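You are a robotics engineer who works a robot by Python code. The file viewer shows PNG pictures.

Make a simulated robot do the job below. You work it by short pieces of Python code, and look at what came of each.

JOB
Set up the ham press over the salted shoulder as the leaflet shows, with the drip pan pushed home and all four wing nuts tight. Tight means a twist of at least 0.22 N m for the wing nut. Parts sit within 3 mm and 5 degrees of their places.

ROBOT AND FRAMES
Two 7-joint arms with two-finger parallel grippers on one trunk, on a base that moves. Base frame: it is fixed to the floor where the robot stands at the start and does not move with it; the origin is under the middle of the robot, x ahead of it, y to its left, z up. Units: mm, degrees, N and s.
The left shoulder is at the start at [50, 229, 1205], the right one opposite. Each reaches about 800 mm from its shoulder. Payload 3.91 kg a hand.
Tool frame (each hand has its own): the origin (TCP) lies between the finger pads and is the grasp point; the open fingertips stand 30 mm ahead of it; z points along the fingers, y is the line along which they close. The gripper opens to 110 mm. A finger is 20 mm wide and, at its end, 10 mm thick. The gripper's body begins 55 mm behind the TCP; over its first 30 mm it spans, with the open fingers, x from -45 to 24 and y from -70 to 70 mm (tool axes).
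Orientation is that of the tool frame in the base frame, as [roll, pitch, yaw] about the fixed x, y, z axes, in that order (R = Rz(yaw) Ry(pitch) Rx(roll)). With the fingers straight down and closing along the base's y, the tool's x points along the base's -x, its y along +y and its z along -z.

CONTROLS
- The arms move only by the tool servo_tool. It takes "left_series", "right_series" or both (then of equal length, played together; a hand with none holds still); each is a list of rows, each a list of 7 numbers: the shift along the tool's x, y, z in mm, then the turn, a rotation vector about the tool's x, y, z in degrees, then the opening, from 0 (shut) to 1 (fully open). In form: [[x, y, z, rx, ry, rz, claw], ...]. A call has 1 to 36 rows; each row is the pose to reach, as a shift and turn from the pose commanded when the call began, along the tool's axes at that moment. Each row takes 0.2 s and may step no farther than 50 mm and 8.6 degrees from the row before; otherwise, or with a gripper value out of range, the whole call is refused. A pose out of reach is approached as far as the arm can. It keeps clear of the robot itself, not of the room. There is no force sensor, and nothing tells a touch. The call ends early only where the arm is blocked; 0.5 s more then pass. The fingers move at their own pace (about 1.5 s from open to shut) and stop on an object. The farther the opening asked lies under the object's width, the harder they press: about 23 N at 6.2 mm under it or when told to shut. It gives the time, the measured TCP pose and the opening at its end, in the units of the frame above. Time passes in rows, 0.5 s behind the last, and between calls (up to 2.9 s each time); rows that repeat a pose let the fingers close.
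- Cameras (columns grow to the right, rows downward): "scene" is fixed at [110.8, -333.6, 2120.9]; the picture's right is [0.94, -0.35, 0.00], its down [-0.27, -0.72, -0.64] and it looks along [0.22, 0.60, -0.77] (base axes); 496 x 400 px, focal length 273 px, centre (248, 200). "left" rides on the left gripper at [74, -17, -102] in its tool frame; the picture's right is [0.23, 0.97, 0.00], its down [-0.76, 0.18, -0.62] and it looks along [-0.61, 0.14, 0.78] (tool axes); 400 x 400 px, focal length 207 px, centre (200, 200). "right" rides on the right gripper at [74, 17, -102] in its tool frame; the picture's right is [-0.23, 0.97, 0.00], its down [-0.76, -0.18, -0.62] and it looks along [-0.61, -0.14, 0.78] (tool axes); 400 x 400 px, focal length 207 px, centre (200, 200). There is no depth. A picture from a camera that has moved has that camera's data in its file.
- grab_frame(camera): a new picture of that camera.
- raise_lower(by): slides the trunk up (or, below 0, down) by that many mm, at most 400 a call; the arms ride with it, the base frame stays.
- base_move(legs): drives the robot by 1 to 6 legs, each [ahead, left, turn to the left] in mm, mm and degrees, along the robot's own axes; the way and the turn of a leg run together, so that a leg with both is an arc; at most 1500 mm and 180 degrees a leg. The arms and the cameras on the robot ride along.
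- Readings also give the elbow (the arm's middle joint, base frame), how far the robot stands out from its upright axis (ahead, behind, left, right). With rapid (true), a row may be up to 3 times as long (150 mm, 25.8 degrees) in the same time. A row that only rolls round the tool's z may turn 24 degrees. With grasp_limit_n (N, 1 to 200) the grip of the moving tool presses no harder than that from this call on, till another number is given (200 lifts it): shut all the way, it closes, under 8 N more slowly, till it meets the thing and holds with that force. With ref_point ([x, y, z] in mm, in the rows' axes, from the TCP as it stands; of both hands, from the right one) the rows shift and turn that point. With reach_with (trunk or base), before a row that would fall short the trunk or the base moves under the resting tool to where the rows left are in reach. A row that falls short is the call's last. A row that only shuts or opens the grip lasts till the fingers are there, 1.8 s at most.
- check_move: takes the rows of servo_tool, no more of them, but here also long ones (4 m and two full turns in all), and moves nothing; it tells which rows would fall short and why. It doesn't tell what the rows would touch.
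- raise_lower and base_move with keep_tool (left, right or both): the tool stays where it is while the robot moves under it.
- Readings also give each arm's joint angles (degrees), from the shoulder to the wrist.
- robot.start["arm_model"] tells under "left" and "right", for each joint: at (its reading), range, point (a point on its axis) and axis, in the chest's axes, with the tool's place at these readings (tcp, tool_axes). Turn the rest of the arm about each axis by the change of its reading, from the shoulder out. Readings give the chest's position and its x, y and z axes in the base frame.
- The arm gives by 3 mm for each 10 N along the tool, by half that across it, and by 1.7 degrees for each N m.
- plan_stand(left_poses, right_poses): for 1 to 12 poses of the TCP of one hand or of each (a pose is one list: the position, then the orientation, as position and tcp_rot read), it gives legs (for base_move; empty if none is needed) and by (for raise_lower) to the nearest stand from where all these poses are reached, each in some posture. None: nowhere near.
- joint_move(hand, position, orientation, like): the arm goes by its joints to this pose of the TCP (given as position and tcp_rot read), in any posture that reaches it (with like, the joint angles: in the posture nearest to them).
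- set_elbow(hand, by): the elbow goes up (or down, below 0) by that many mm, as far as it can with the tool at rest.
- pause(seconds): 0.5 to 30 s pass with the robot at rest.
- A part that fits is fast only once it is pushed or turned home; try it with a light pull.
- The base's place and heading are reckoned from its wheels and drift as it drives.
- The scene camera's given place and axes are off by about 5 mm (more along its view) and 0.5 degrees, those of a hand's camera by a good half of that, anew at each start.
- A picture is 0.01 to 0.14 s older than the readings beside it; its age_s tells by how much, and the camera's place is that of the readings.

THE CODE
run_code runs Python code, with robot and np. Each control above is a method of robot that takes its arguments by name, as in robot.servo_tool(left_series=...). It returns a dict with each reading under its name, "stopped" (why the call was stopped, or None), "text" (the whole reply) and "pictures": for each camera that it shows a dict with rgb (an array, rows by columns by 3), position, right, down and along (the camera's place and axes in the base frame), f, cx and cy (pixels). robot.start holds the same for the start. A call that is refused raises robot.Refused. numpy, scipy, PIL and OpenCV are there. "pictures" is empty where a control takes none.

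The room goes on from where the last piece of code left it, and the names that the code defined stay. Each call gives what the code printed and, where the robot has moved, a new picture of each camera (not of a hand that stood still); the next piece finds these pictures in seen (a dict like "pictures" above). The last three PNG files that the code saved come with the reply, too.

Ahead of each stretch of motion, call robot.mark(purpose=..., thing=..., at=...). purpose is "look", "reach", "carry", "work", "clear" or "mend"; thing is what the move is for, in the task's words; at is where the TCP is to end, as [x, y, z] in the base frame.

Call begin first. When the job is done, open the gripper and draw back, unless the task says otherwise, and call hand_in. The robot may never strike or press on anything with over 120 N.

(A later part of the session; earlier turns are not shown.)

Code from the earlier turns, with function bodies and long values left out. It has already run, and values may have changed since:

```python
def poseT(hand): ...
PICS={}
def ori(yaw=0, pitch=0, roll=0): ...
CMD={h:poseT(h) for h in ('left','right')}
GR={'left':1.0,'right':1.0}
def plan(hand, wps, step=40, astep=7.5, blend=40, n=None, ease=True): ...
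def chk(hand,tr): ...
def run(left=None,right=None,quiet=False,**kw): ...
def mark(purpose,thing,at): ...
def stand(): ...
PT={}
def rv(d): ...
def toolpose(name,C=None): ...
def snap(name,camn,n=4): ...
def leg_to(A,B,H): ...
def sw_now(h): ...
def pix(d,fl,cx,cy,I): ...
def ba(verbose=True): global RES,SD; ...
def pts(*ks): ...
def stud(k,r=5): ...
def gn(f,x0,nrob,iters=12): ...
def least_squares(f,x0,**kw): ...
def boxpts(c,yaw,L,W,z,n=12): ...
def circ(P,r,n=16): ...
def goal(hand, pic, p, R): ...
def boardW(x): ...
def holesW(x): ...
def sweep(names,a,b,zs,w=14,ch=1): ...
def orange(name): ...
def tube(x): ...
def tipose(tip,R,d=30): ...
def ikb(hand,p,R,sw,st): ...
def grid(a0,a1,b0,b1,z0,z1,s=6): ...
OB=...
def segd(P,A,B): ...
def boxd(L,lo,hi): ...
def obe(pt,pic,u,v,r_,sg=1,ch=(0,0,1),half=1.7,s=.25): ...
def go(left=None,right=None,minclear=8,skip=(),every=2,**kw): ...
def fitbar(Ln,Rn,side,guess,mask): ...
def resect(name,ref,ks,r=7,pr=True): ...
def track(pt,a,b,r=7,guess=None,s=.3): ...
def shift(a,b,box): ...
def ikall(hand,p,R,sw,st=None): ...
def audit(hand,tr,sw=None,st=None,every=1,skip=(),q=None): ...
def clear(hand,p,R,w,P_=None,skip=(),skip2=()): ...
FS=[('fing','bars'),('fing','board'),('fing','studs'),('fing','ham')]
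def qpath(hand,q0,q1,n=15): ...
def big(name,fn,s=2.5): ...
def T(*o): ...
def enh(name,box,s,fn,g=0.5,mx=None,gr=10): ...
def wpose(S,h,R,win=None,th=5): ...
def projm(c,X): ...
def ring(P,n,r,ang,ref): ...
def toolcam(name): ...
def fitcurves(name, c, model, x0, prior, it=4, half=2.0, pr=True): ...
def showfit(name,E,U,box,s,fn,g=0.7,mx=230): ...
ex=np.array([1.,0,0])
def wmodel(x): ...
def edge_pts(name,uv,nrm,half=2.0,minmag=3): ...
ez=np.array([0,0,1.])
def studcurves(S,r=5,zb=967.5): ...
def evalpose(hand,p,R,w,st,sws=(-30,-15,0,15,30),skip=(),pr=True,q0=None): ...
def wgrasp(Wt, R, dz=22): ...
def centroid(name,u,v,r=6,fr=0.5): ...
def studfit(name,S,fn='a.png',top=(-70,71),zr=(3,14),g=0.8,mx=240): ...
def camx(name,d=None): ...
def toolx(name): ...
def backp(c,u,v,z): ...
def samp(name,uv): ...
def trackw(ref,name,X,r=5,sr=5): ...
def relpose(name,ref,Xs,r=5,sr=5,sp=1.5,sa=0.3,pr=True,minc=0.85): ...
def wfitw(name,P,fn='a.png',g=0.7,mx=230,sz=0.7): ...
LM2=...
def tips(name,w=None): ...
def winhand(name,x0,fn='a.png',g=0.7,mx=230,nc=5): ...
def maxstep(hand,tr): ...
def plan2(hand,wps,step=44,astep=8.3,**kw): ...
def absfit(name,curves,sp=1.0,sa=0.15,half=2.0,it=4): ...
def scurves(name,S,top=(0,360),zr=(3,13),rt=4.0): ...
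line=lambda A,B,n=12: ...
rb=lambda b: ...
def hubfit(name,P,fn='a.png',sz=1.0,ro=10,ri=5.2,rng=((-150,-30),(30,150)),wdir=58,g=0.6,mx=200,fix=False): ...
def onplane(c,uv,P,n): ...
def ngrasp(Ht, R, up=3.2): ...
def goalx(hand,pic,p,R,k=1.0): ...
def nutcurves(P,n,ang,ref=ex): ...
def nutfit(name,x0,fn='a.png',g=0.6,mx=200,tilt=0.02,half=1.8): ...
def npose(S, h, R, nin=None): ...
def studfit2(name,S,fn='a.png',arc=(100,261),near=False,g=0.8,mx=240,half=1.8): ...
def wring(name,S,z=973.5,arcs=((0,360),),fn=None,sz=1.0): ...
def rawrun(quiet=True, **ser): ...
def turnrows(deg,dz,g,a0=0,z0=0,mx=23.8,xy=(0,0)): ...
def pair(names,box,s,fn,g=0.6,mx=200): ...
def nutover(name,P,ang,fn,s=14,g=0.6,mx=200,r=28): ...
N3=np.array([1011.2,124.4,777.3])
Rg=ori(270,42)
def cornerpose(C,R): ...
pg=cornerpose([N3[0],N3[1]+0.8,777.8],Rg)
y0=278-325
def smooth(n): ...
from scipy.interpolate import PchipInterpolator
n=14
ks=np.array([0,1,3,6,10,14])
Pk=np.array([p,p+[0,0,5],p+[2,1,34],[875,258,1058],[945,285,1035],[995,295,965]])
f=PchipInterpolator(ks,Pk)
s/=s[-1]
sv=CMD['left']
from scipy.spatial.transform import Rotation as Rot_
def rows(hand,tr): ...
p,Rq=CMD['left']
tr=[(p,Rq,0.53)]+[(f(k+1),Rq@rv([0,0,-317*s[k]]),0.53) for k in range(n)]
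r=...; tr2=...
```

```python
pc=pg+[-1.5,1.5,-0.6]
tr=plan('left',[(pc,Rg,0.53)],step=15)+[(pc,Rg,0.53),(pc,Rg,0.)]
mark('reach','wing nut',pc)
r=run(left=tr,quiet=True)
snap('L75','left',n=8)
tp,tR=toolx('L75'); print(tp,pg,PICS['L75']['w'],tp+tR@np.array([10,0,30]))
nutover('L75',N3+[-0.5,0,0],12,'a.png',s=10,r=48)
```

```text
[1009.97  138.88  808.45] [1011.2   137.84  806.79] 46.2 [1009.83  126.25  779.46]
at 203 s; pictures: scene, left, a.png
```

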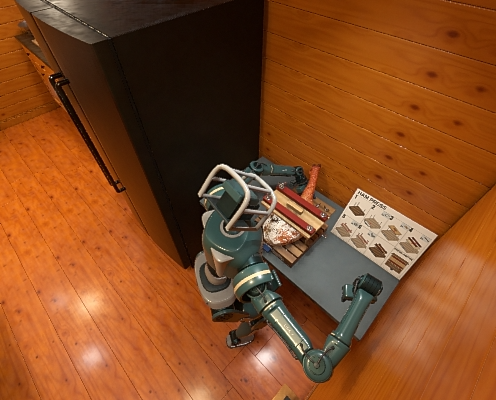

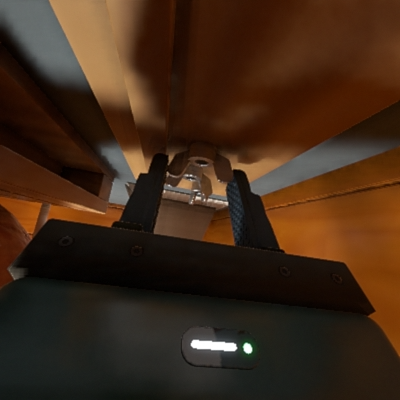

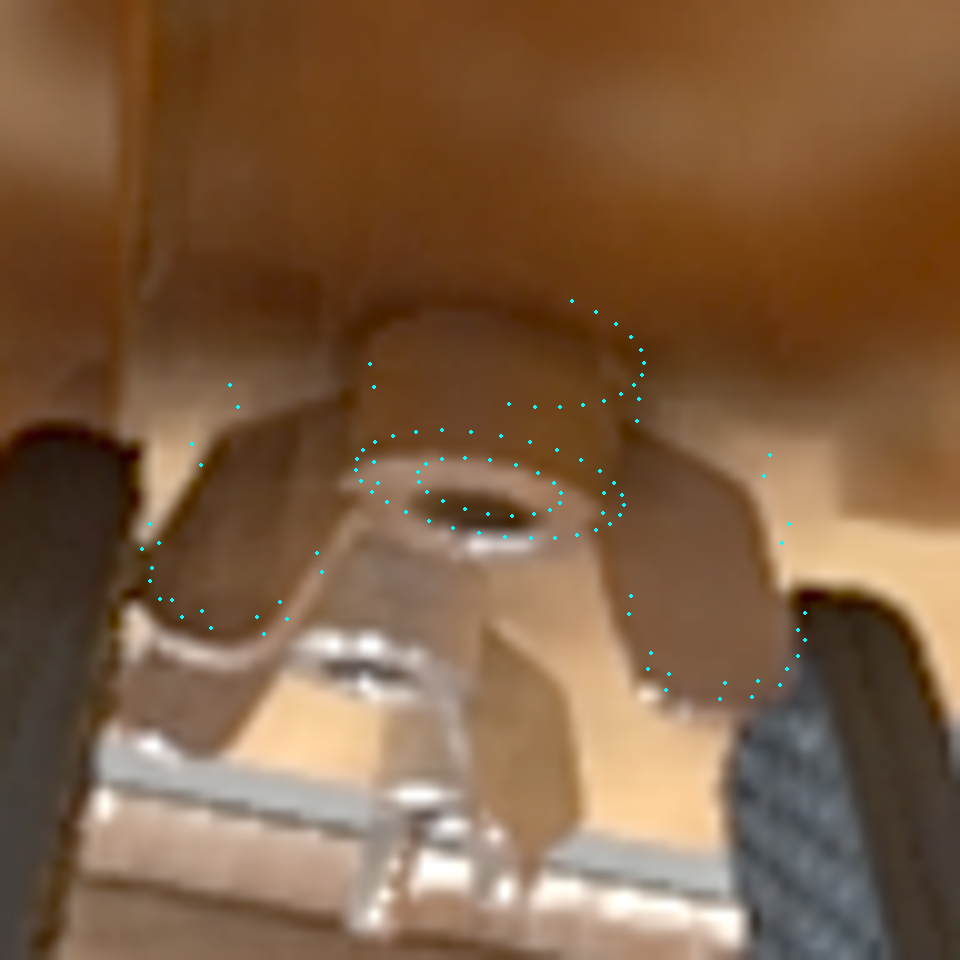

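```python
p,Rq=CMD['left']; tp,tR=toolx('L75')
N0=np.array([1010.0,124.4,778.5])   # hub top in this picture's frame
nin=Rq.T@(N0-tp); off=p-tp; print(nin,off)
Nt=np.array([1016.,254,778.3])
tr=[]
for fr,dz in ((0.03,4),(0.18,7),(0.45,8),(0.73,7),(0.93,4),(1.0,1.2),(1.0,-0.3)):
    R_=ori(270+15*fr,42); tr.append((N0+(Nt-N0)*fr+[0,0,dz]-R_@nin+off,R_,0.))
tr.append((tr[-1][0],tr[-1][1],0.53))
Nb=np.array([1016.,254,777.3]); m=9
for k in range(1,m+1):
    fr=(k-0.35)/(m-0.35) if k<m else 1; pit=42*(1-fr); R_=ori(285-53*fr,pit)
    low=779.5 if k<m else 778   # lowest finger corner stays above the strip
    tipc=np.array([Nb[0],Nb[1],low+10*np.sin(np.radians(pit))])
    tipc[:2]+=(R_[:2,2]*4.5)
    tr.append((tipc-R_[:,2]*30+off*[0,0.5,0.5],R_,0.53 if k<m-1 else 0.28))
print(maxstep('left',tr))
mark('carry','wing nut',tr[6][0])
r=go(left=tr,skip=FS)
snap('L76','left',n=8)
nutover('L76',Nb,27,'a.png',s=10,r=48)
```

```text
[ 9.28  0.03 31.95] [-0.27  0.46 -2.26]
(np.float64(36.143761254311585), np.float64(7.816361334167047))
left joint margin 37 end q [  80.   43. -100.   48.  -85.   73.   83.] elbow [ 760.  385. 1084.] [(19, ('wrist', 'shank'), [1016.0, 254.0, 807.0]), (20, ('body', 'shank'), [1010.0, 143.0, 810.0]), (20, ('body', 'wall'), [1018.0, 262.0, 810.0]), (30, ('wrist', 'wall'), [1018.0, 262.0, 810.0])]
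t 206.7 stopped None base [317.47 127.53] -25.7 chest z 1126.1 out [635.0, 295.0, 518.0, 590.0]
left [1015.9   252.55  806.7 ] [179.9  -0.   51.5] w 30.8 elb [ 761.3   375.83 1108.3 ] q [88.2, 40.9, -118.7, 48.9, -70.4, 66.8, 81.6]
right [ 505.62 -376.91 1056.4 ] [ 179.7    6.3 -144.4] w 48.8 elb [ 201.29 -404.71 1156.9 ] q [113.7, 78.5, -94.5, 109.8, -75.6, 100.6, 152.2]
left err [-0.1  -1.68 -0.17] [-0.06, -0.08, -0.5]
at 207 s; pictures: scene, left, a.png
```

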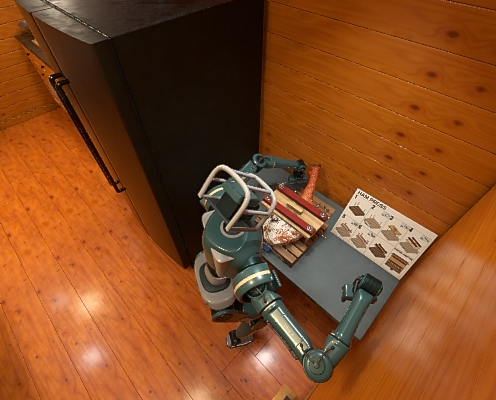

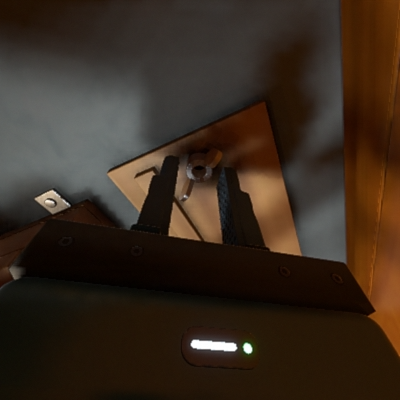

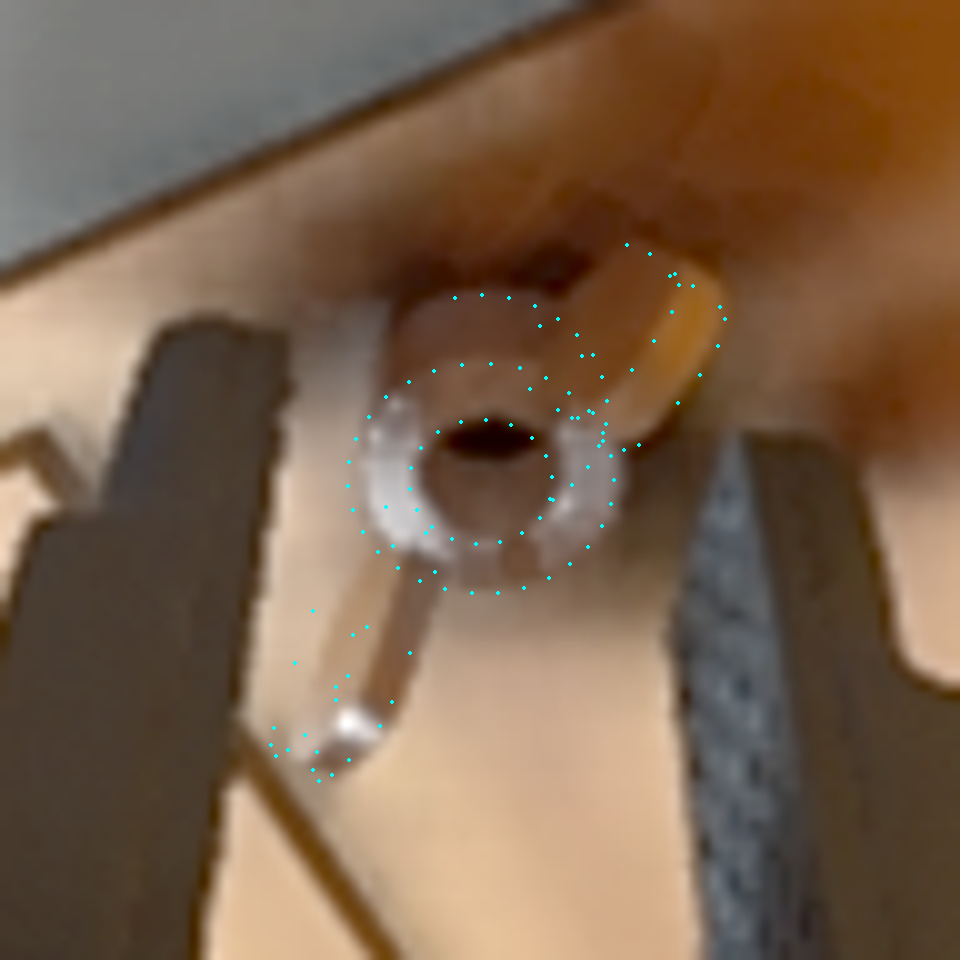

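```python
relpose('L76','L67',[LM2[i] for i in (0,1,2,5)])
x=hubfit('L76',Nb+[0.3,-0.5,0],wdir=27,fix=True,ri=5.4,sz=.2,fn='b.png'); Nn=x[:3]
tp,tR=toolx('L76'); e=tR.T@(Nn-tp); print(tp,e)
p,Rq=CMD['left']; p1=p+Rq@(e-np.array([0,0.3,20.9]))
mark('reach','wing nut',p1)
r=run(left=[((p+p1)/2,Rq,0.28),(p1,Rq,0.28),(p1,Rq,0.28),(p1,Rq,0.)],quiet=True)
snap('L77','left',n=8)
relpose('L77','L76',[LM2[i] for i in (0,1,2,5)])
tp,tR=toolx('L77'); print(tp,PICS['L77']['w'],tR.T@(Nn-tp))
x=nutfit('L77',[-0.1,0.3,20.9,0,0,-24],tilt=.003)
```

```text
L76 corr [ 0.29  0.69  1.05 -0.02 -0.21 -0.04] sd [0.23 0.26 0.39 0.29 0.21 0.1 ]
   res [(np.float64(0.99), [-0.2, 0.0]), (np.float64(0.97), [0.1, 0.1]), (np.float64(0.99), [-0.1, -0.3]), (np.float64(0.97), [0.2, 0.1])]
fit [1016.9   254.27  777.28    9.77    5.6 ] sd [0.1  0.13 0.2  0.08 0.07] rms 0.44 n 54 / 56
[1016.29  253.75  807.95] [ 0.69 -0.02 30.68]
L77 corr [ 0.04  0.22 -0.32  0.01 -0.37 -0.07] sd [0.18 0.21 0.33 0.29 0.18 0.09]
   res [(np.float64(1.0), [0.1, -0.0]), (np.float64(0.96), [-0.0, -0.0]), (np.float64(1.0), [-0.1, 0.2]), (np.float64(1.0), [-0.0, -0.2])]
[1016.68  255.44  798.7 ] 17.9 [-0.83  0.73 21.43]
fit [  0.3    0.22  19.72   0.    -0.   -24.  ] sd [0.5  0.1  0.79 0.   0.01 1.  ] rms 0.35 n 38 / 50
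at 208 s; pictures: scene, left, b.png, a.png
```

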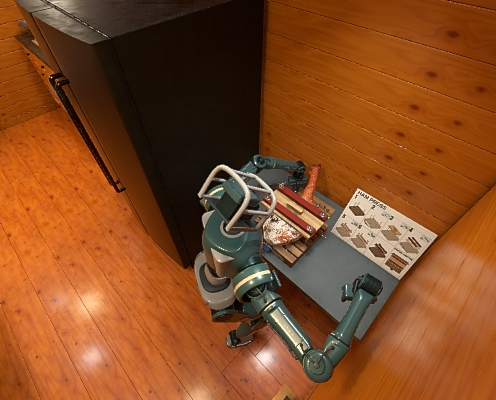

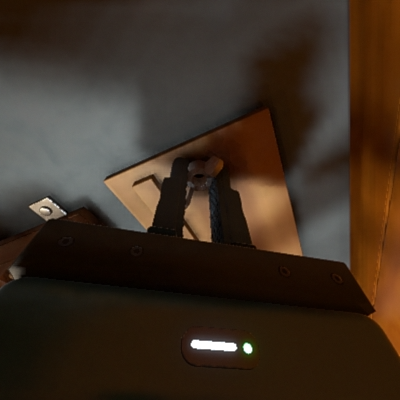

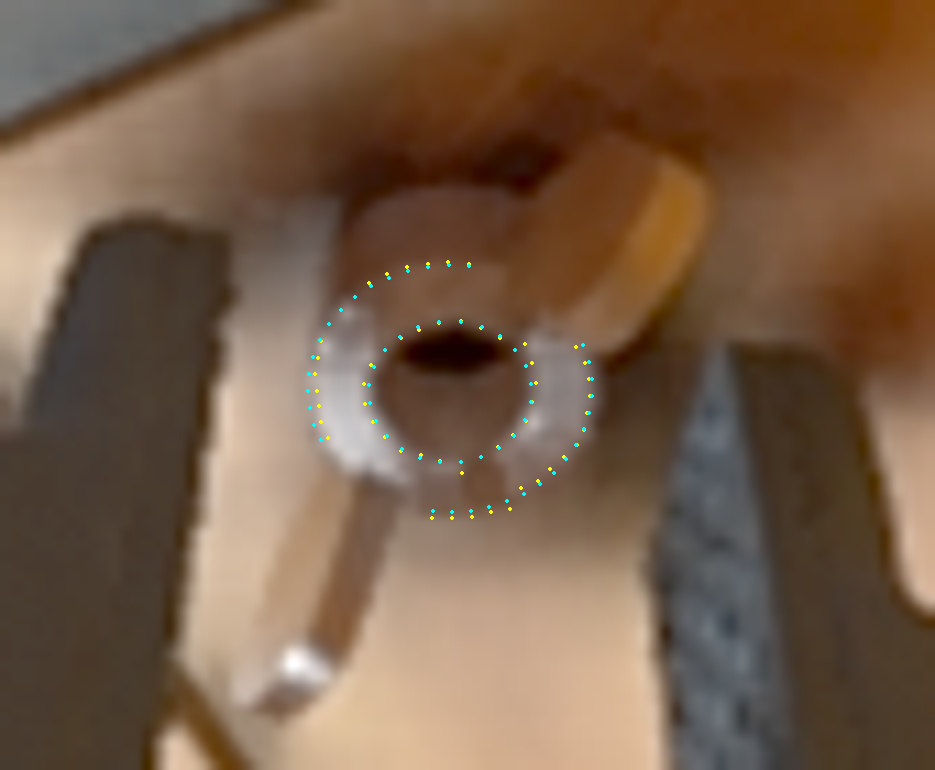

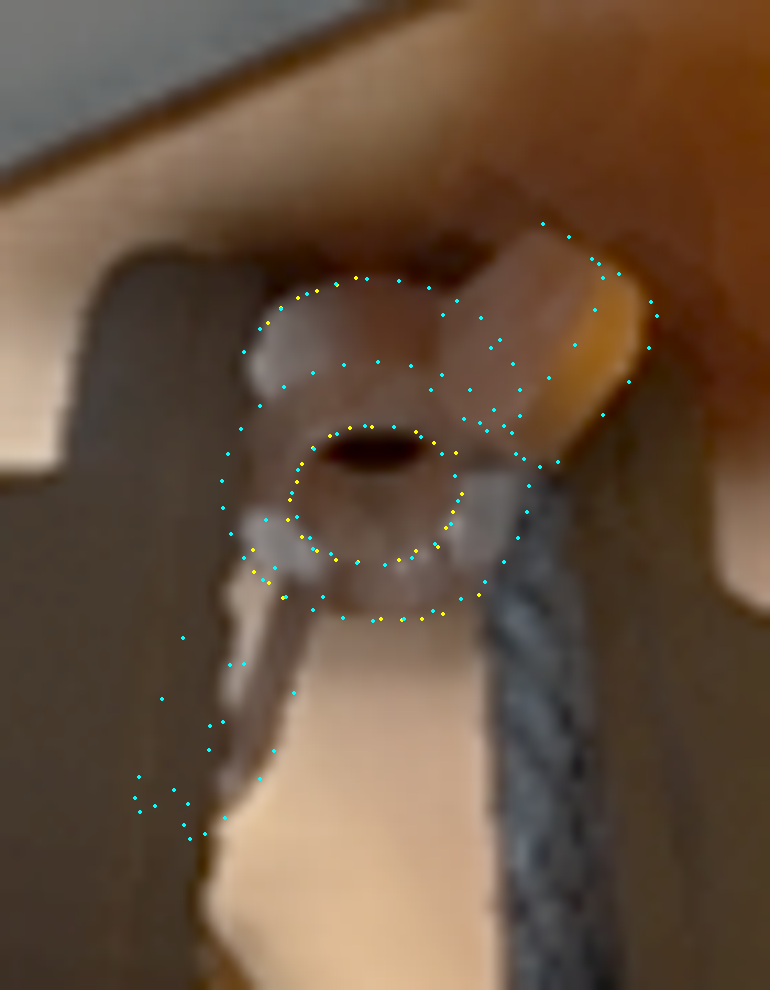

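```python
def nutcloud(S,top=1007):
    return np.vstack([ring(np.array([S[0],S[1],z]),ez,r_,np.arange(0,360,15.),ex) for z in (top-20,top-10,top) for r_ in (10,25)])
OB['nuts']=nutcloud(PT['sBL'])
FS=FS+[('fing','nuts')]
NIN=np.array([-0.4,0.25,20.9]); S=PT['sFR'].copy()
for yaw in (240,-85): evalpose('left',npose(S,0,ori(yaw,0)),ori(yaw,0),20,stand(),sws=(0,15),skip=FS)
Rp=ori(240,0); pe=npose(S,32,Rp)
p0,R0_=CMD['left']
tr=plan2('left',[(p0+[-4,20,90],R0_,0.),(np.array([975,285,1010.]),ori(234,0),0.),(np.array([880,170,1068.]),ori(237,0),0.),(pe+[25,30,14],Rp,0.),(pe,Rp,0.)],blend=70)
print(len(tr))
mark('carry','wing nut',pe)
r=go(left=tr)
snap('L78','left',n=8)
x=nutfit('L78',list(NIN)+[0,0,-22],'b.png',tilt=.003)
S1=studfit2('L78',S); print(S1-S)
print(wring('L78',S,arcs=((60,150),(210,300)),fn=None)-S)
enh('L78',(0,0,400,230),2,'c.png',0.7,230,20)
```

```text
sw 0 err 0.0 marg 9 q [98, 19, -85, 95, -82, 97, 163] elb [763, 254, 1167] [(88, 'body', 'studs'), (95, 'elbow', 'nuts'), (103, 'body', 'bars')]
  sw 15 err 0.0 marg 11 q [109, 18, -99, 95, -72, 86, 161] elb [752, 257, 1221] [(88, 'body', 'studs'), (103, 'body', 'bars'), (106, 'neck', 'studs')]
  sw 0 err 0.0 marg 10 q [98, 19, -85, 95, -82, 97, -162] elb [763, 253, 1167] [(88, 'body', 'studs'), (95, 'elbow', 'nuts'), (103, 'body', 'bars')]
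  sw 15 err 0.0 marg 8 q [109, 18, -99, 95, -72, 86, -164] elb [752, 257, 1221] [(88, 'body', 'studs'), (103, 'body', 'bars'), (106, 'neck', 'studs')]
19
left joint margin 10 end q [ 121.   16. -108.   94.  -60.   81.  156.] elbow [ 727.  257. 1277.] [(12, ('body', 'shank'), [1011.0, 271.0, 871.0]), (23, ('wrist', 'shank'), [1016.0, 258.0, 810.0]), (33, ('body', 'wall'), [1016.0, 258.0, 810.0]), (35, ('fing', 'studs'), [715.0, -41.0, 1048.0])]
t 212.4 stopped None base [317.47 127.53] -25.7 chest z 1129.5 out [489.0, 295.0, 360.0, 591.0]
left [ 715.69  -42.08 1050.1 ] [180.    0.2  59.9] w 17.9 elb [ 728.8   259.65 1276.2 ] q [119.8, 16.2, -107.1, 93.4, -61.6, 81.2, 156.3]
right [ 505.58 -377.01 1056.3 ] [ 179.7    6.3 -144.4] w 48.8 elb [ 197.65 -403.06 1159.7 ] q [113.4, 78.7, -94.7, 110.1, -76.0, 100.0, 152.1]
left err [ 0.91 -1.49  1.78] [-0.17, 0.1, -0.1]
fit [  0.22   0.21  19.85  -0.     0.   -22.  ] sd [0.38 0.09 0.6  0.   0.01 1.  ] rms 0.3 n 44 / 50
fit [714.35 -39.97] sd [0.1  0.11] rms 0.26 n 27 / 27
[-0.44  1.09  0.  ]
fit [713.69 -41.15 975.4 ] sd [0.22 0.52 0.96] rms 0.39 n 25 / 30
[-1.1  -0.08 -9.02]
at 212 s; pictures: scene, left, b.png, a.png, c.png
```

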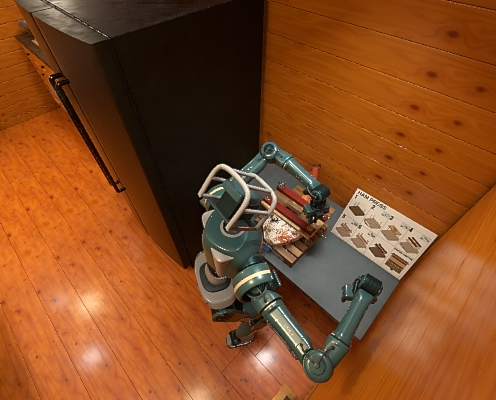

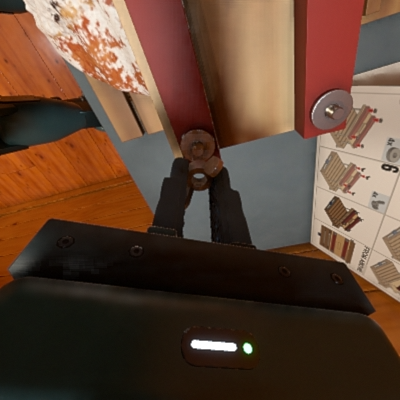

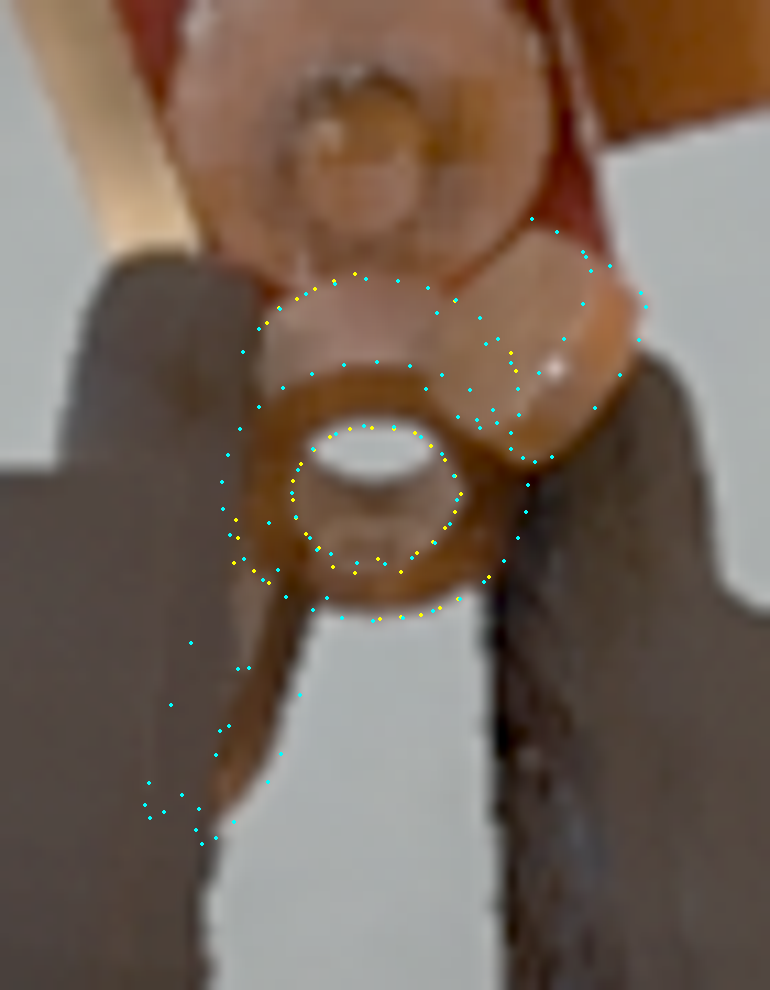

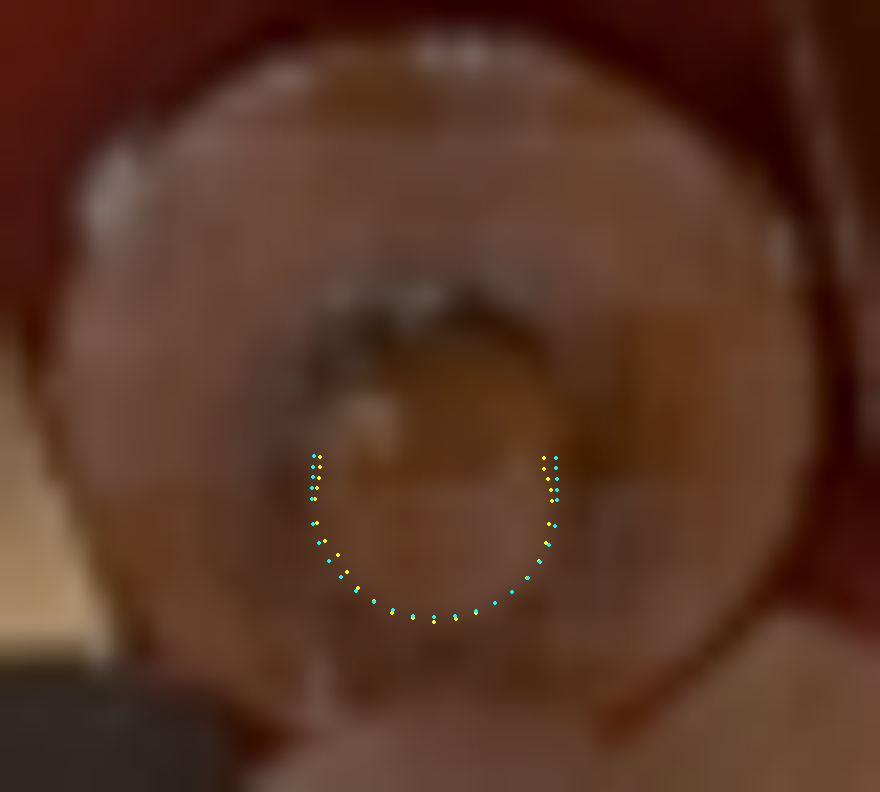

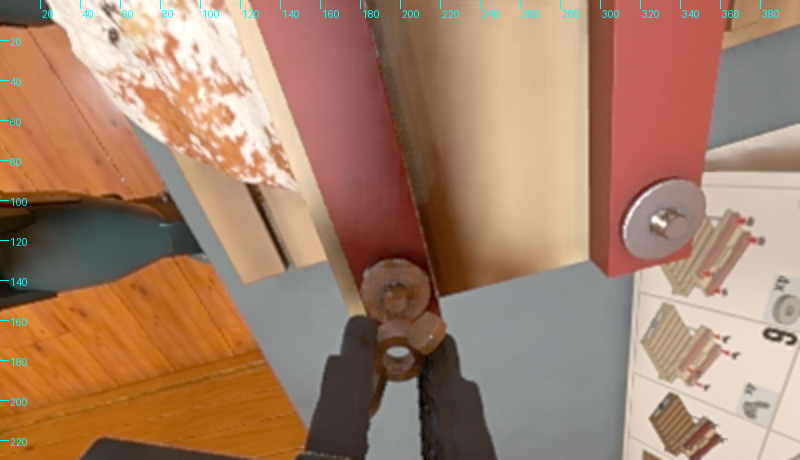

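```python
def studfit3(name,S,fn='a.png'):  # near arc of the top face + sides
    c=camx(name); ref=np.array(c['position'])-S; ref[2]=0; ref/=np.linalg.norm(ref); side=np.cross(ez,ref); zs=np.arange(1.5,7.1,1.)
    def m(x):
        P=np.r_[x[:2],S[2]]
        return [P+side*5-np.outer(zs,ez),P-side*5-np.outer(zs,ez),ring(P,ez,4,np.arange(-80,81,12.),ref)]
    x,E,U=fitcurves(name,c,m,[S[0],S[1]],[(0,S[0],2),(1,S[1],2)],half=1.8)
    u,v=projm(c,S)[0].astype(int)
    if fn: showfit(name,E,U,(u-20,v-20,u+20,v+16),22,fn,0.8,240)
    return np.r_[x[:2],S[2]]
print(studfit3('L78',PT['sBR'],'b.png')-PT['sBR'])
S=np.array([714.3,-40.1,984.2]); NIN=np.array([-0.2,0.25,20.5])
pe=npose(S,3.5,Rp)
pc,Rc=goalx('left','L78',pe,Rp,k=0.8)
tr=plan('left',[(pc,Rc,0.)],step=14)
mark('carry','wing nut',pc)
r=run(left=tr,quiet=True)
snap('L79','left',n=8)
c=camx('L78')
LM6=[backp(c,u,v,z)[0] for u,v,z in [(304,138.5,967),(294.5,130,941.5),(220,147.5,941.5),(122,141.5,818),(143.5,133,818),(333,110,977),(352,86,1000),(100,60,900),(125,88,870)]]
relpose('L79','L78',LM6[:6]+[backp(c,127,93,818)[0]])
tp,tR=toolx('L79'); print(tp, pc, tp+tR@NIN-[0,0,11]-S, tR[:,2])
```

```text
fit [830.85 -42.68] sd [0.11 0.1 ] rms 0.14 n 22 / 26
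[ 0.05 -0.1   0.  ]
L79 corr [-0.02  0.34  1.16  0.03 -0.04 -0.03] sd [0.69 0.64 0.61 0.22 0.21 0.16]
   res [(np.float64(0.92), [1.1, 0.6]), (np.float64(1.0), [0.0, 0.1]), (np.float64(1.0), [0.0, -0.0]), (np.float64(0.99), [0.2, 0.3]), (np.float64(0.97), [-0.6, -0.3]), (np.float64(0.97), [-0.2, -1.4])]
[ 714.09  -39.93 1020.55] [ 713.94  -39.65 1017.81] [-0.08 -0.18  4.85] [ 0. -0. -1.]
at 214 s; pictures: scene, left, b.png
```

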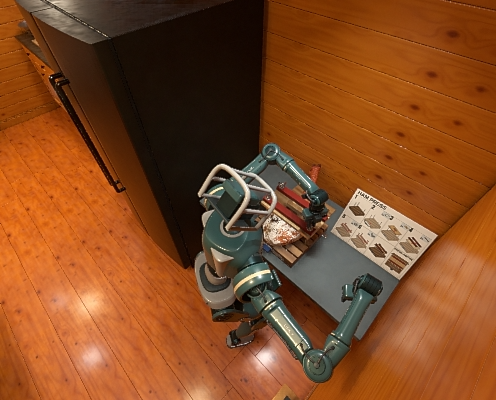

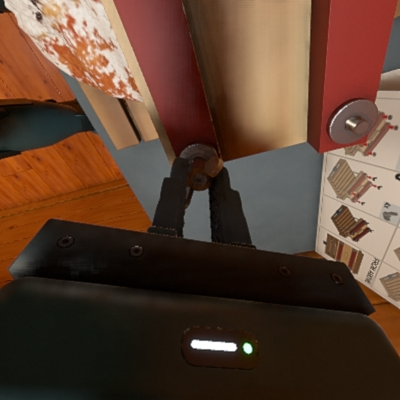

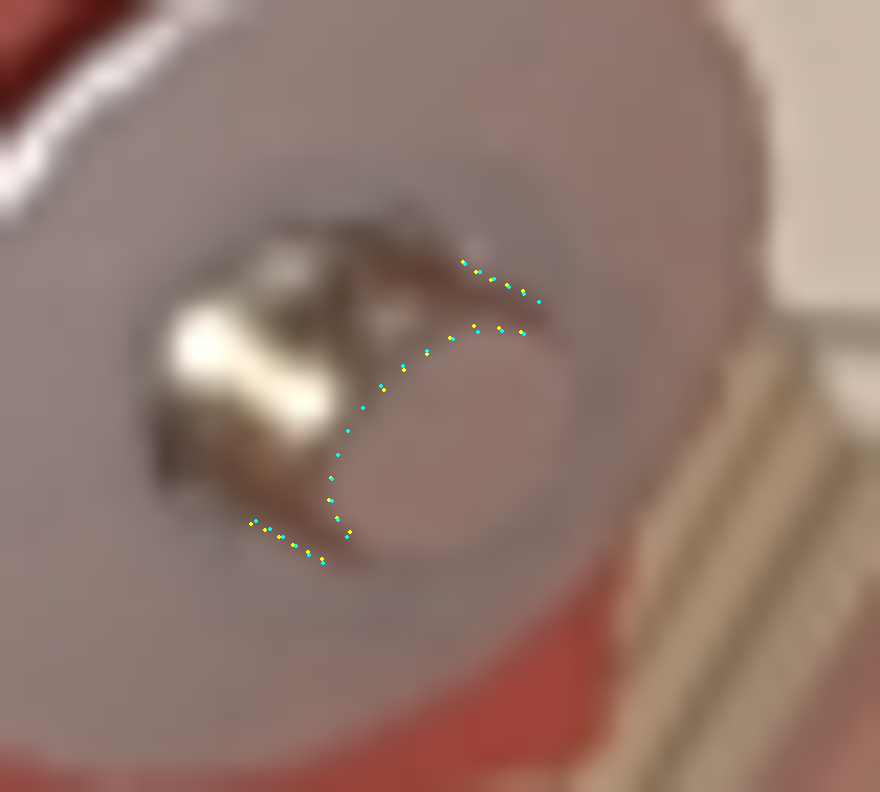

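```python
print(studfit3('L79',PT['sBR'],None)-studfit3('L78',PT['sBR'],None))
def wnear(name,S,arcs=((-75,76),),fn=None):
    c=camx(name); ref=np.array(c['position'])-S; ref[2]=0; ref/=np.linalg.norm(ref)
    x,E,U=fitcurves(name,c,lambda x:[ring(np.r_[x,973.5],ez,16,np.arange(a,b,6.),ref) for a,b in arcs],[S[0],S[1]],[],half=1.6)
    u,v=projm(c,np.r_[x,973.5])[0].astype(int)
    if fn: showfit(name,E,U,(u-32,v-32,u+32,v+32),13,fn,0.6,200)
    return x
print(wnear('L78',S+[-1.3,-1,0],((-60,61),),'a.png'),wnear('L79',S+[-1.3,-1,0],((-60,61),),'b.png'))
```

```text
fit [830.73 -42.61] sd [0.09 0.08] rms 0.11 n 20 / 26
fit [830.85 -42.68] sd [0.11 0.1 ] rms 0.14 n 22 / 26
[-0.12  0.07  0.  ]
fit [713.79 -40.34] sd [0.14 0.1 ] rms 0.42 n 21 / 21
fit [713.83 -40.35] sd [0.13 0.07] rms 0.28 n 18 / 21
[713.79 -40.34] [713.83 -40.35]
at 214 s; pictures: a.png, b.png
```

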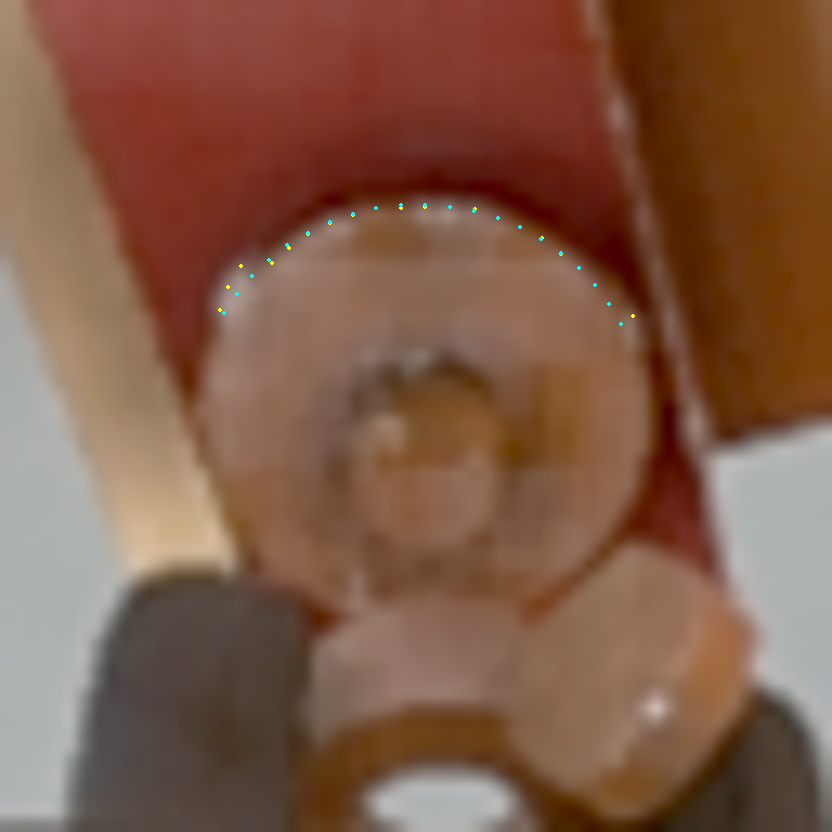

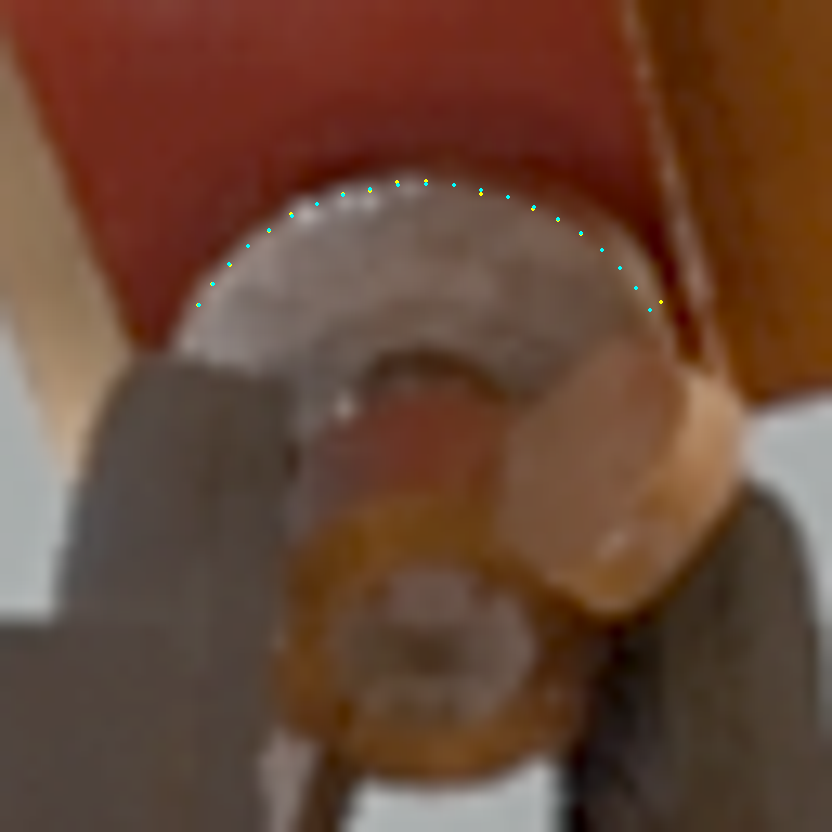

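```python
mark('work','wing nut',CMD['left'][0]-[0,0,9])
rows_=[[0,0,3,0,0,0,0],[0,0,6,0,0,0,0],[0,0,7.9,0,0,0,0]]+turnrows(320,1.3,0.,z0=7.9)
rows_+=[[0,0,7,0,0,320,0],[0,0,4.8,0,0,320,0]]
r=rawrun(left=rows_,quiet=False)
snap('L80','left',n=8)
print(toolpose('L80')[0],CMD['left'][0])
relpose('L80','L78',LM6[:6]+[backp(camx('L78'),127,93,818)[0]])
tp,tR=toolx('L80'); print(tp, tp+tR@NIN-[0,0,11]-S)
pair(['L79','L80'],(170,135,230,222),10,'a.png')
```

```text
t 217.7 stopped None base [317.47 127.53] -25.7 chest z 1133.3 out [490.0, 295.0, 364.0, 591.0]
left [ 714.53  -41.   1012.9 ] [-179.9    0.   100.2] w 17.9 elb [ 765.89  255.93 1169.2 ] q [97.2, 18.6, -85.8, 95.7, -82.5, 95.6, -156.5]
right [ 504.09 -376.66 1054.5 ] [ 179.7    6.3 -144.4] w 48.8 elb [ 202.17 -404.24 1161.9 ] q [113.2, 78.9, -94.9, 110.2, -76.1, 99.8, 152.1]
[ 714.56  -40.64 1012.76] [ 713.94  -39.64 1013.01]
L80 corr [-0.33 -1.1  -0.13 -0.02  0.   -0.55] sd [0.9  0.71 0.55 0.28 0.23 0.23]
   res [(np.float64(0.89), [-0.1, -0.0]), (np.float64(0.99), [-0.2, -0.3]), (np.float64(0.94), [0.5, 0.4])]
[ 714.23  -41.75 1012.63] [ 0.17 -1.82 -3.07]
at 218 s; pictures: scene, left, a.png
```

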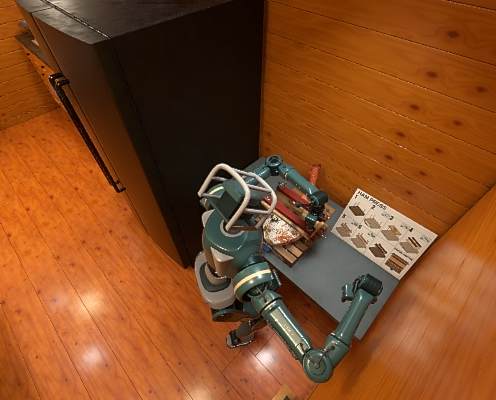

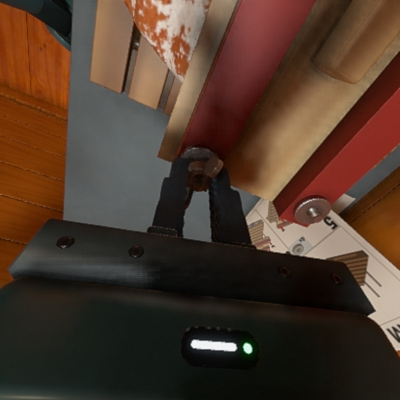

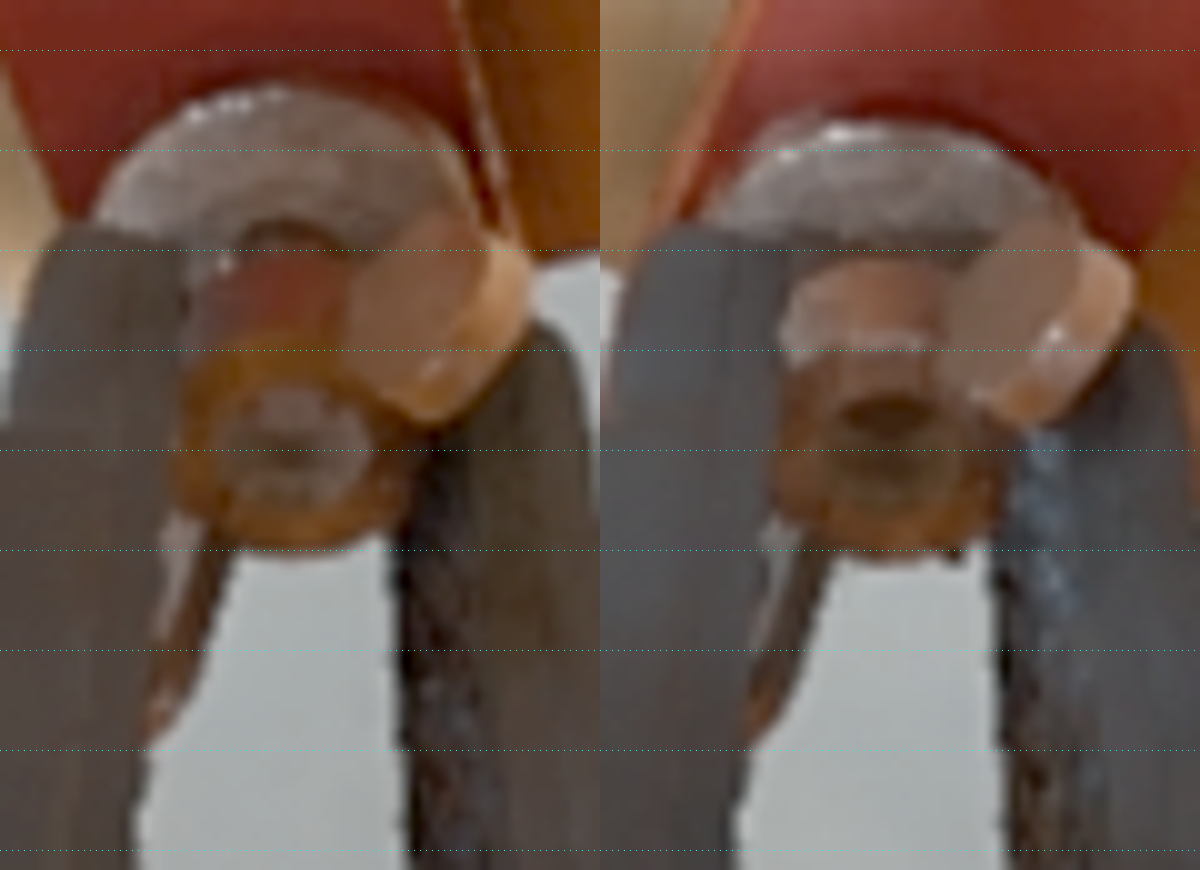

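```python
OB['nuts']=np.vstack([nutcloud(PT['sBL']),nutcloud(PT['sFR'])])
st=stand(); print(st)
for yaw in (60,20,340):
    print(yaw); evalpose('right',npose(PT['sFR'],-5,ori(yaw,0)),ori(yaw,0),20,st,sws=(-10,5,20),skip=FS)
print(sw_now('right'),sw_now('left'))
for h in ('left','right'):
    R_=CMD[h][1]; print(h,np.degrees(np.arctan2(R_[1,0],R_[0,0]))-180,R_[:,2])
x=nutfit('L80',list(NIN)+[0,0,-22],'b.png',tilt=.003)
```

```text
[ 317.16  126.13 1133.3   -25.7 ]
60
  sw -10 err 0.0 marg -2 q [89, 10, -77, 90, -91, 103, 174] elb [527, -266, 1134] [(59, 'body', 'nuts'), (77, 'neck', 'nuts'), (82, 'body', 'studs')]
  sw 5 err 0.0 marg -1 q [100, 11, -90, 90, -80, 92, 173] elb [519, -269, 1185] [(59, 'body', 'nuts'), (77, 'neck', 'nuts'), (82, 'body', 'studs')]
  sw 20 err 0.0 marg 2 q [110, 10, -102, 90, -70, 82, 170] elb [510, -259, 1236] [(59, 'body', 'nuts'), (77, 'neck', 'nuts'), (82, 'body', 'studs')]
20
  sw -10 err 0.0 marg 12 q [89, 10, -77, 90, -91, 103, -146] elb [527, -266, 1134] [(59, 'body', 'nuts'), (77, 'neck', 'nuts'), (82, 'body', 'studs')]
  sw 5 err 0.0 marg 23 q [100, 11, -90, 90, -80, 92, -147] elb [519, -269, 1185] [(59, 'body', 'nuts'), (77, 'neck', 'nuts'), (82, 'body', 'studs')]
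  sw 20 err 0.0 marg 22 q [110, 10, -102, 90, -70, 82, -150] elb [510, -259, 1236] [(59, 'body', 'nuts'), (77, 'neck', 'nuts'), (82, 'body', 'studs')]
340
  sw -10 err 0.0 marg 12 q [89, 10, -77, 90, -91, 103, -106] elb [527, -266, 1134] [(59, 'body', 'nuts'), (77, 'neck', 'nuts'), (82, 'body', 'studs')]
  sw 5 err 0.0 marg 23 q [100, 11, -90, 90, -80, 92, -107] elb [519, -269, 1185] [(59, 'body', 'nuts'), (77, 'neck', 'nuts'), (82, 'body', 'studs')]
  sw 20 err 0.0 marg 33 q [110, 10, -102, 90, -70, 82, -110] elb [510, -259, 1236] [(59, 'body', 'nuts'), (77, 'neck', 'nuts'), (82, 'body', 'studs')]
-7.180222281363243 0.5702947012336488
left -79.9297290238577 [ 0.  0. -1.]
right -324.4 [ 0.09  0.07 -0.99]
fit [ -0.25   0.35  20.07   0.    -0.   -22.  ] sd [0.46 0.11 0.73 0.   0.01 1.  ] rms 0.29 n 39 / 50
at 218 s; pictures: b.png
```

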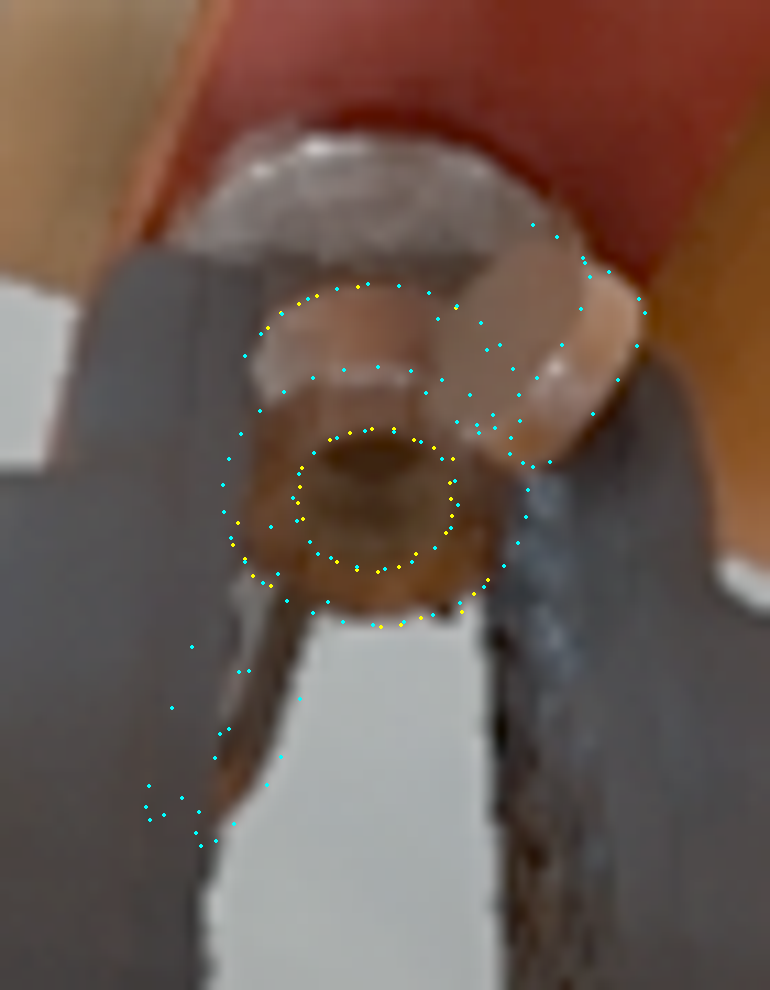

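```python
def yawof(R_): return np.degrees(np.arctan2(R_[1,0],R_[0,0]))-180
def ease_s(n,e0=0.45,e1=0.6):
    w=np.ones(n); w[0]=e0; w[-1]=e1; return np.cumsum(w)/w.sum()
NZ={'BL':984.3-2.4+11,'FR':984.3-2.8+11}   # hub top heights
ZT=22.3
pl,Rl=CMD['left']; pr_,Rr=CMD['right']
eL=np.array([833.3,241.3,NZ['BL']+ZT-1.2]); eR=np.array([714.5,-41.0,NZ['FR']+ZT-1.2])
n=18
fL=PchipInterpolator([0,1,3,7,12,14,16,18],np.array([pl,pl+[0,0,6],pl+[2,4,36],[765,80,1060],eL+[-4,-9,38],eL+[0,0,28],eL+[0,0,11],eL]))
fR=PchipInterpolator([0,2,8,13,15,17,18],np.array([pr_,pr_+[6,10,1],[610,-205,1062],eR+[-5,-8,38],eR+[0,0,25],eR+[0,0,6],eR]))
sL=np.r_[ease_s(16),1,1]; yl0=yawof(Rl); yl1=279
sR=np.r_[ease_s(17),1]; yr0=35.6; yr1=395
trL=[(pl,Rl,0.6)]+[(fL(k+1),ori(yl0+(yl1-yl0)*sL[k],0),0.6) for k in range(n)]
trR=[(pr_,Rr,GR['right'])]+[(fR(k+1),ori(yr0+(yr1-yr0)*sR[k],6.3*max(0,1-sR[k]*2)),0.6) for k in range(n)]
print(maxstep('left',trL),maxstep('right',trR))
print(np.round(rows('right',trR),1)[-5:]); print(np.round(rows('left',trL),1)[-5:])
audit('left',trL,skip=FS); audit('right',trR,skip=FS)
r=robot.check_move(left_series=rows('left',trL),right_series=rows('right',trR)); print(r['text'][:600])
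```

```text
(np.float64(41.109112990426155), np.float64(23.849151430156684)) (np.float64(46.22804562922674), np.float64(22.406104889793596))
[[-359.8  148.2   49.1  -17.8  -28.4 -299.     0.6]
 [-361.5  149.2   56.9  -20.   -52.4 -318.1    0.6]
 [-360.5  149.2   66.5  -23.9 -139.5 -314.2    0.6]
 [-359.4  149.1   75.8    0.3    6.3    0.6    0.6]
 [-358.8  149.1   81.7    0.3    6.3    0.6    0.6]]
[[ 255.8  166.7  -28.4    0.     0.9 -320.8    0.6]
 [ 255.8  166.7  -20.    -0.4    2.4 -344.6    0.6]
 [ 255.8  166.7  -11.4  -10.2   34.  -357.2    0.6]
 [ 255.8  166.6   -5.3  -10.2   34.  -357.2    0.6]
 [ 255.7  166.6   -0.4  -10.2   34.  -357.2    0.6]]
left joint margin 6 end q [108.  68. -99. 110. -81.  95. 166.] elbow [ 698.  508. 1172.] [(61, ('body', 'nuts'), [714.0, -40.0, 1013.0]), (79, ('neck', 'nuts'), [714.0, -40.0, 1013.0]), (84, ('body', 'studs'), [714.0, -40.0, 1013.0]), (93, ('fing', 'shank'), [779.0, 114.0, 1060.0])]
right joint margin 8 end q [  91.   10.  -79.   90.  -89.  101. -161.] elbow [ 526. -267. 1145.] [(37, ('elbow', 'wall'), [532.0, -330.0, 1058.0]), (50, ('cam', 'wall'), [510.0, -365.0, 1056.0]), (51, ('upper', 'wall'), [532.0, -330.0, 1058.0]), (62, ('body', 'nuts'), [714.0, -41.0, 1014.0])]
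every row is in reach
at 218 s; pictures: scene
```

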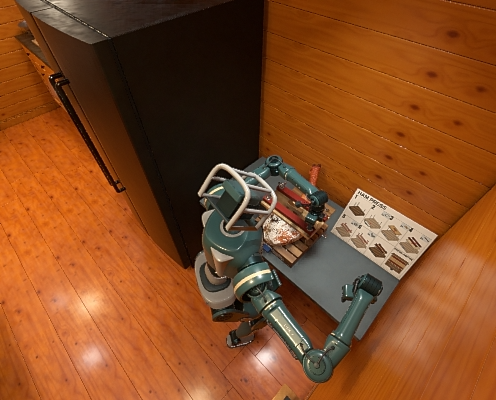

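```python
n=16
hL=eL+[0,0,26]; hR=eR+[0,0,28]
fL=PchipInterpolator([0,1,3,8,14,16],np.array([pl,pl+[0,0,6],pl+[2,4,36],[765,85,1060],hL+[-3,-8,10],hL]))
fR=PchipInterpolator([0,2,9,14,16],np.array([pr_,pr_+[8,14,1],[615,-200,1062],hR+[-9,-15,10],hR]))
sL=ease_s(16)
trL=[(pl,Rl,0.56)]+[(fL(k+1),Rl@rv([0,0,-358.5*sL[k]]),0.56) for k in range(n)]
trR=[(pr_,Rr,GR['right'])]+[(fR(k+1),Rr@rv([0,0,-358.5*sL[k]]),0.56) for k in range(n)]
print(maxstep('left',trL),maxstep('right',trR))
RL=rows('left',trL); RR_=rows('right',trR); print(np.round(RL[-1],1),np.round(RR_[-1],1))
r=robot.check_move(left_series=RL,right_series=RR_); print(r['text'][:300])
if 'every row' in r['text']:
    mark('reach','wing nuts',hR)
    r=rawrun(left=RL,right=RR_,rapid=True,quiet=False)
    snap('L81','left',n=8); snap('R81','right',n=8)
    nutover('L81',np.r_[PT['sBL'][:2],NZ['BL']],136,'a.png',s=11,r=40)
    nutover('R81',np.r_[PT['sFR'][:2],NZ['FR']],79,'b.png',s=11,r=40)
```

```text
(np.float64(33.360531084946274), np.float64(23.820598006644577)) (np.float64(40.54373643159489), np.float64(23.820598006644577))
[ 255.8  166.7  -26.4    0.     0.  -358.5    0.6] [-361.9  149.3   53.9    0.     0.  -358.5    0.6]
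every row is in reach
t 222.2 stopped None base [317.47 127.53] -25.7 chest z 1132.8 out [491.0, 295.0, 572.0, 341.0]
left [ 832.35  242.13 1041.  ] [-179.9    0.    98.9] w 61.3 elb [ 690.88  505.62 1206.1 ] q [124.1, 65.6, -113.2, 107.7, -74.6, 93.8, 164.3]
right [ 718.2   -39.71 1042.5 ] [ 179.4    6.4 -145.6] w 62.1 elb [ 514.55 -282.08 1171.6 ] q [96.8, 13.6, -80.1, 92.3, -84.5, 95.0, -160.3]
at 222 s; pictures: scene, right, left, a.png, b.png
```

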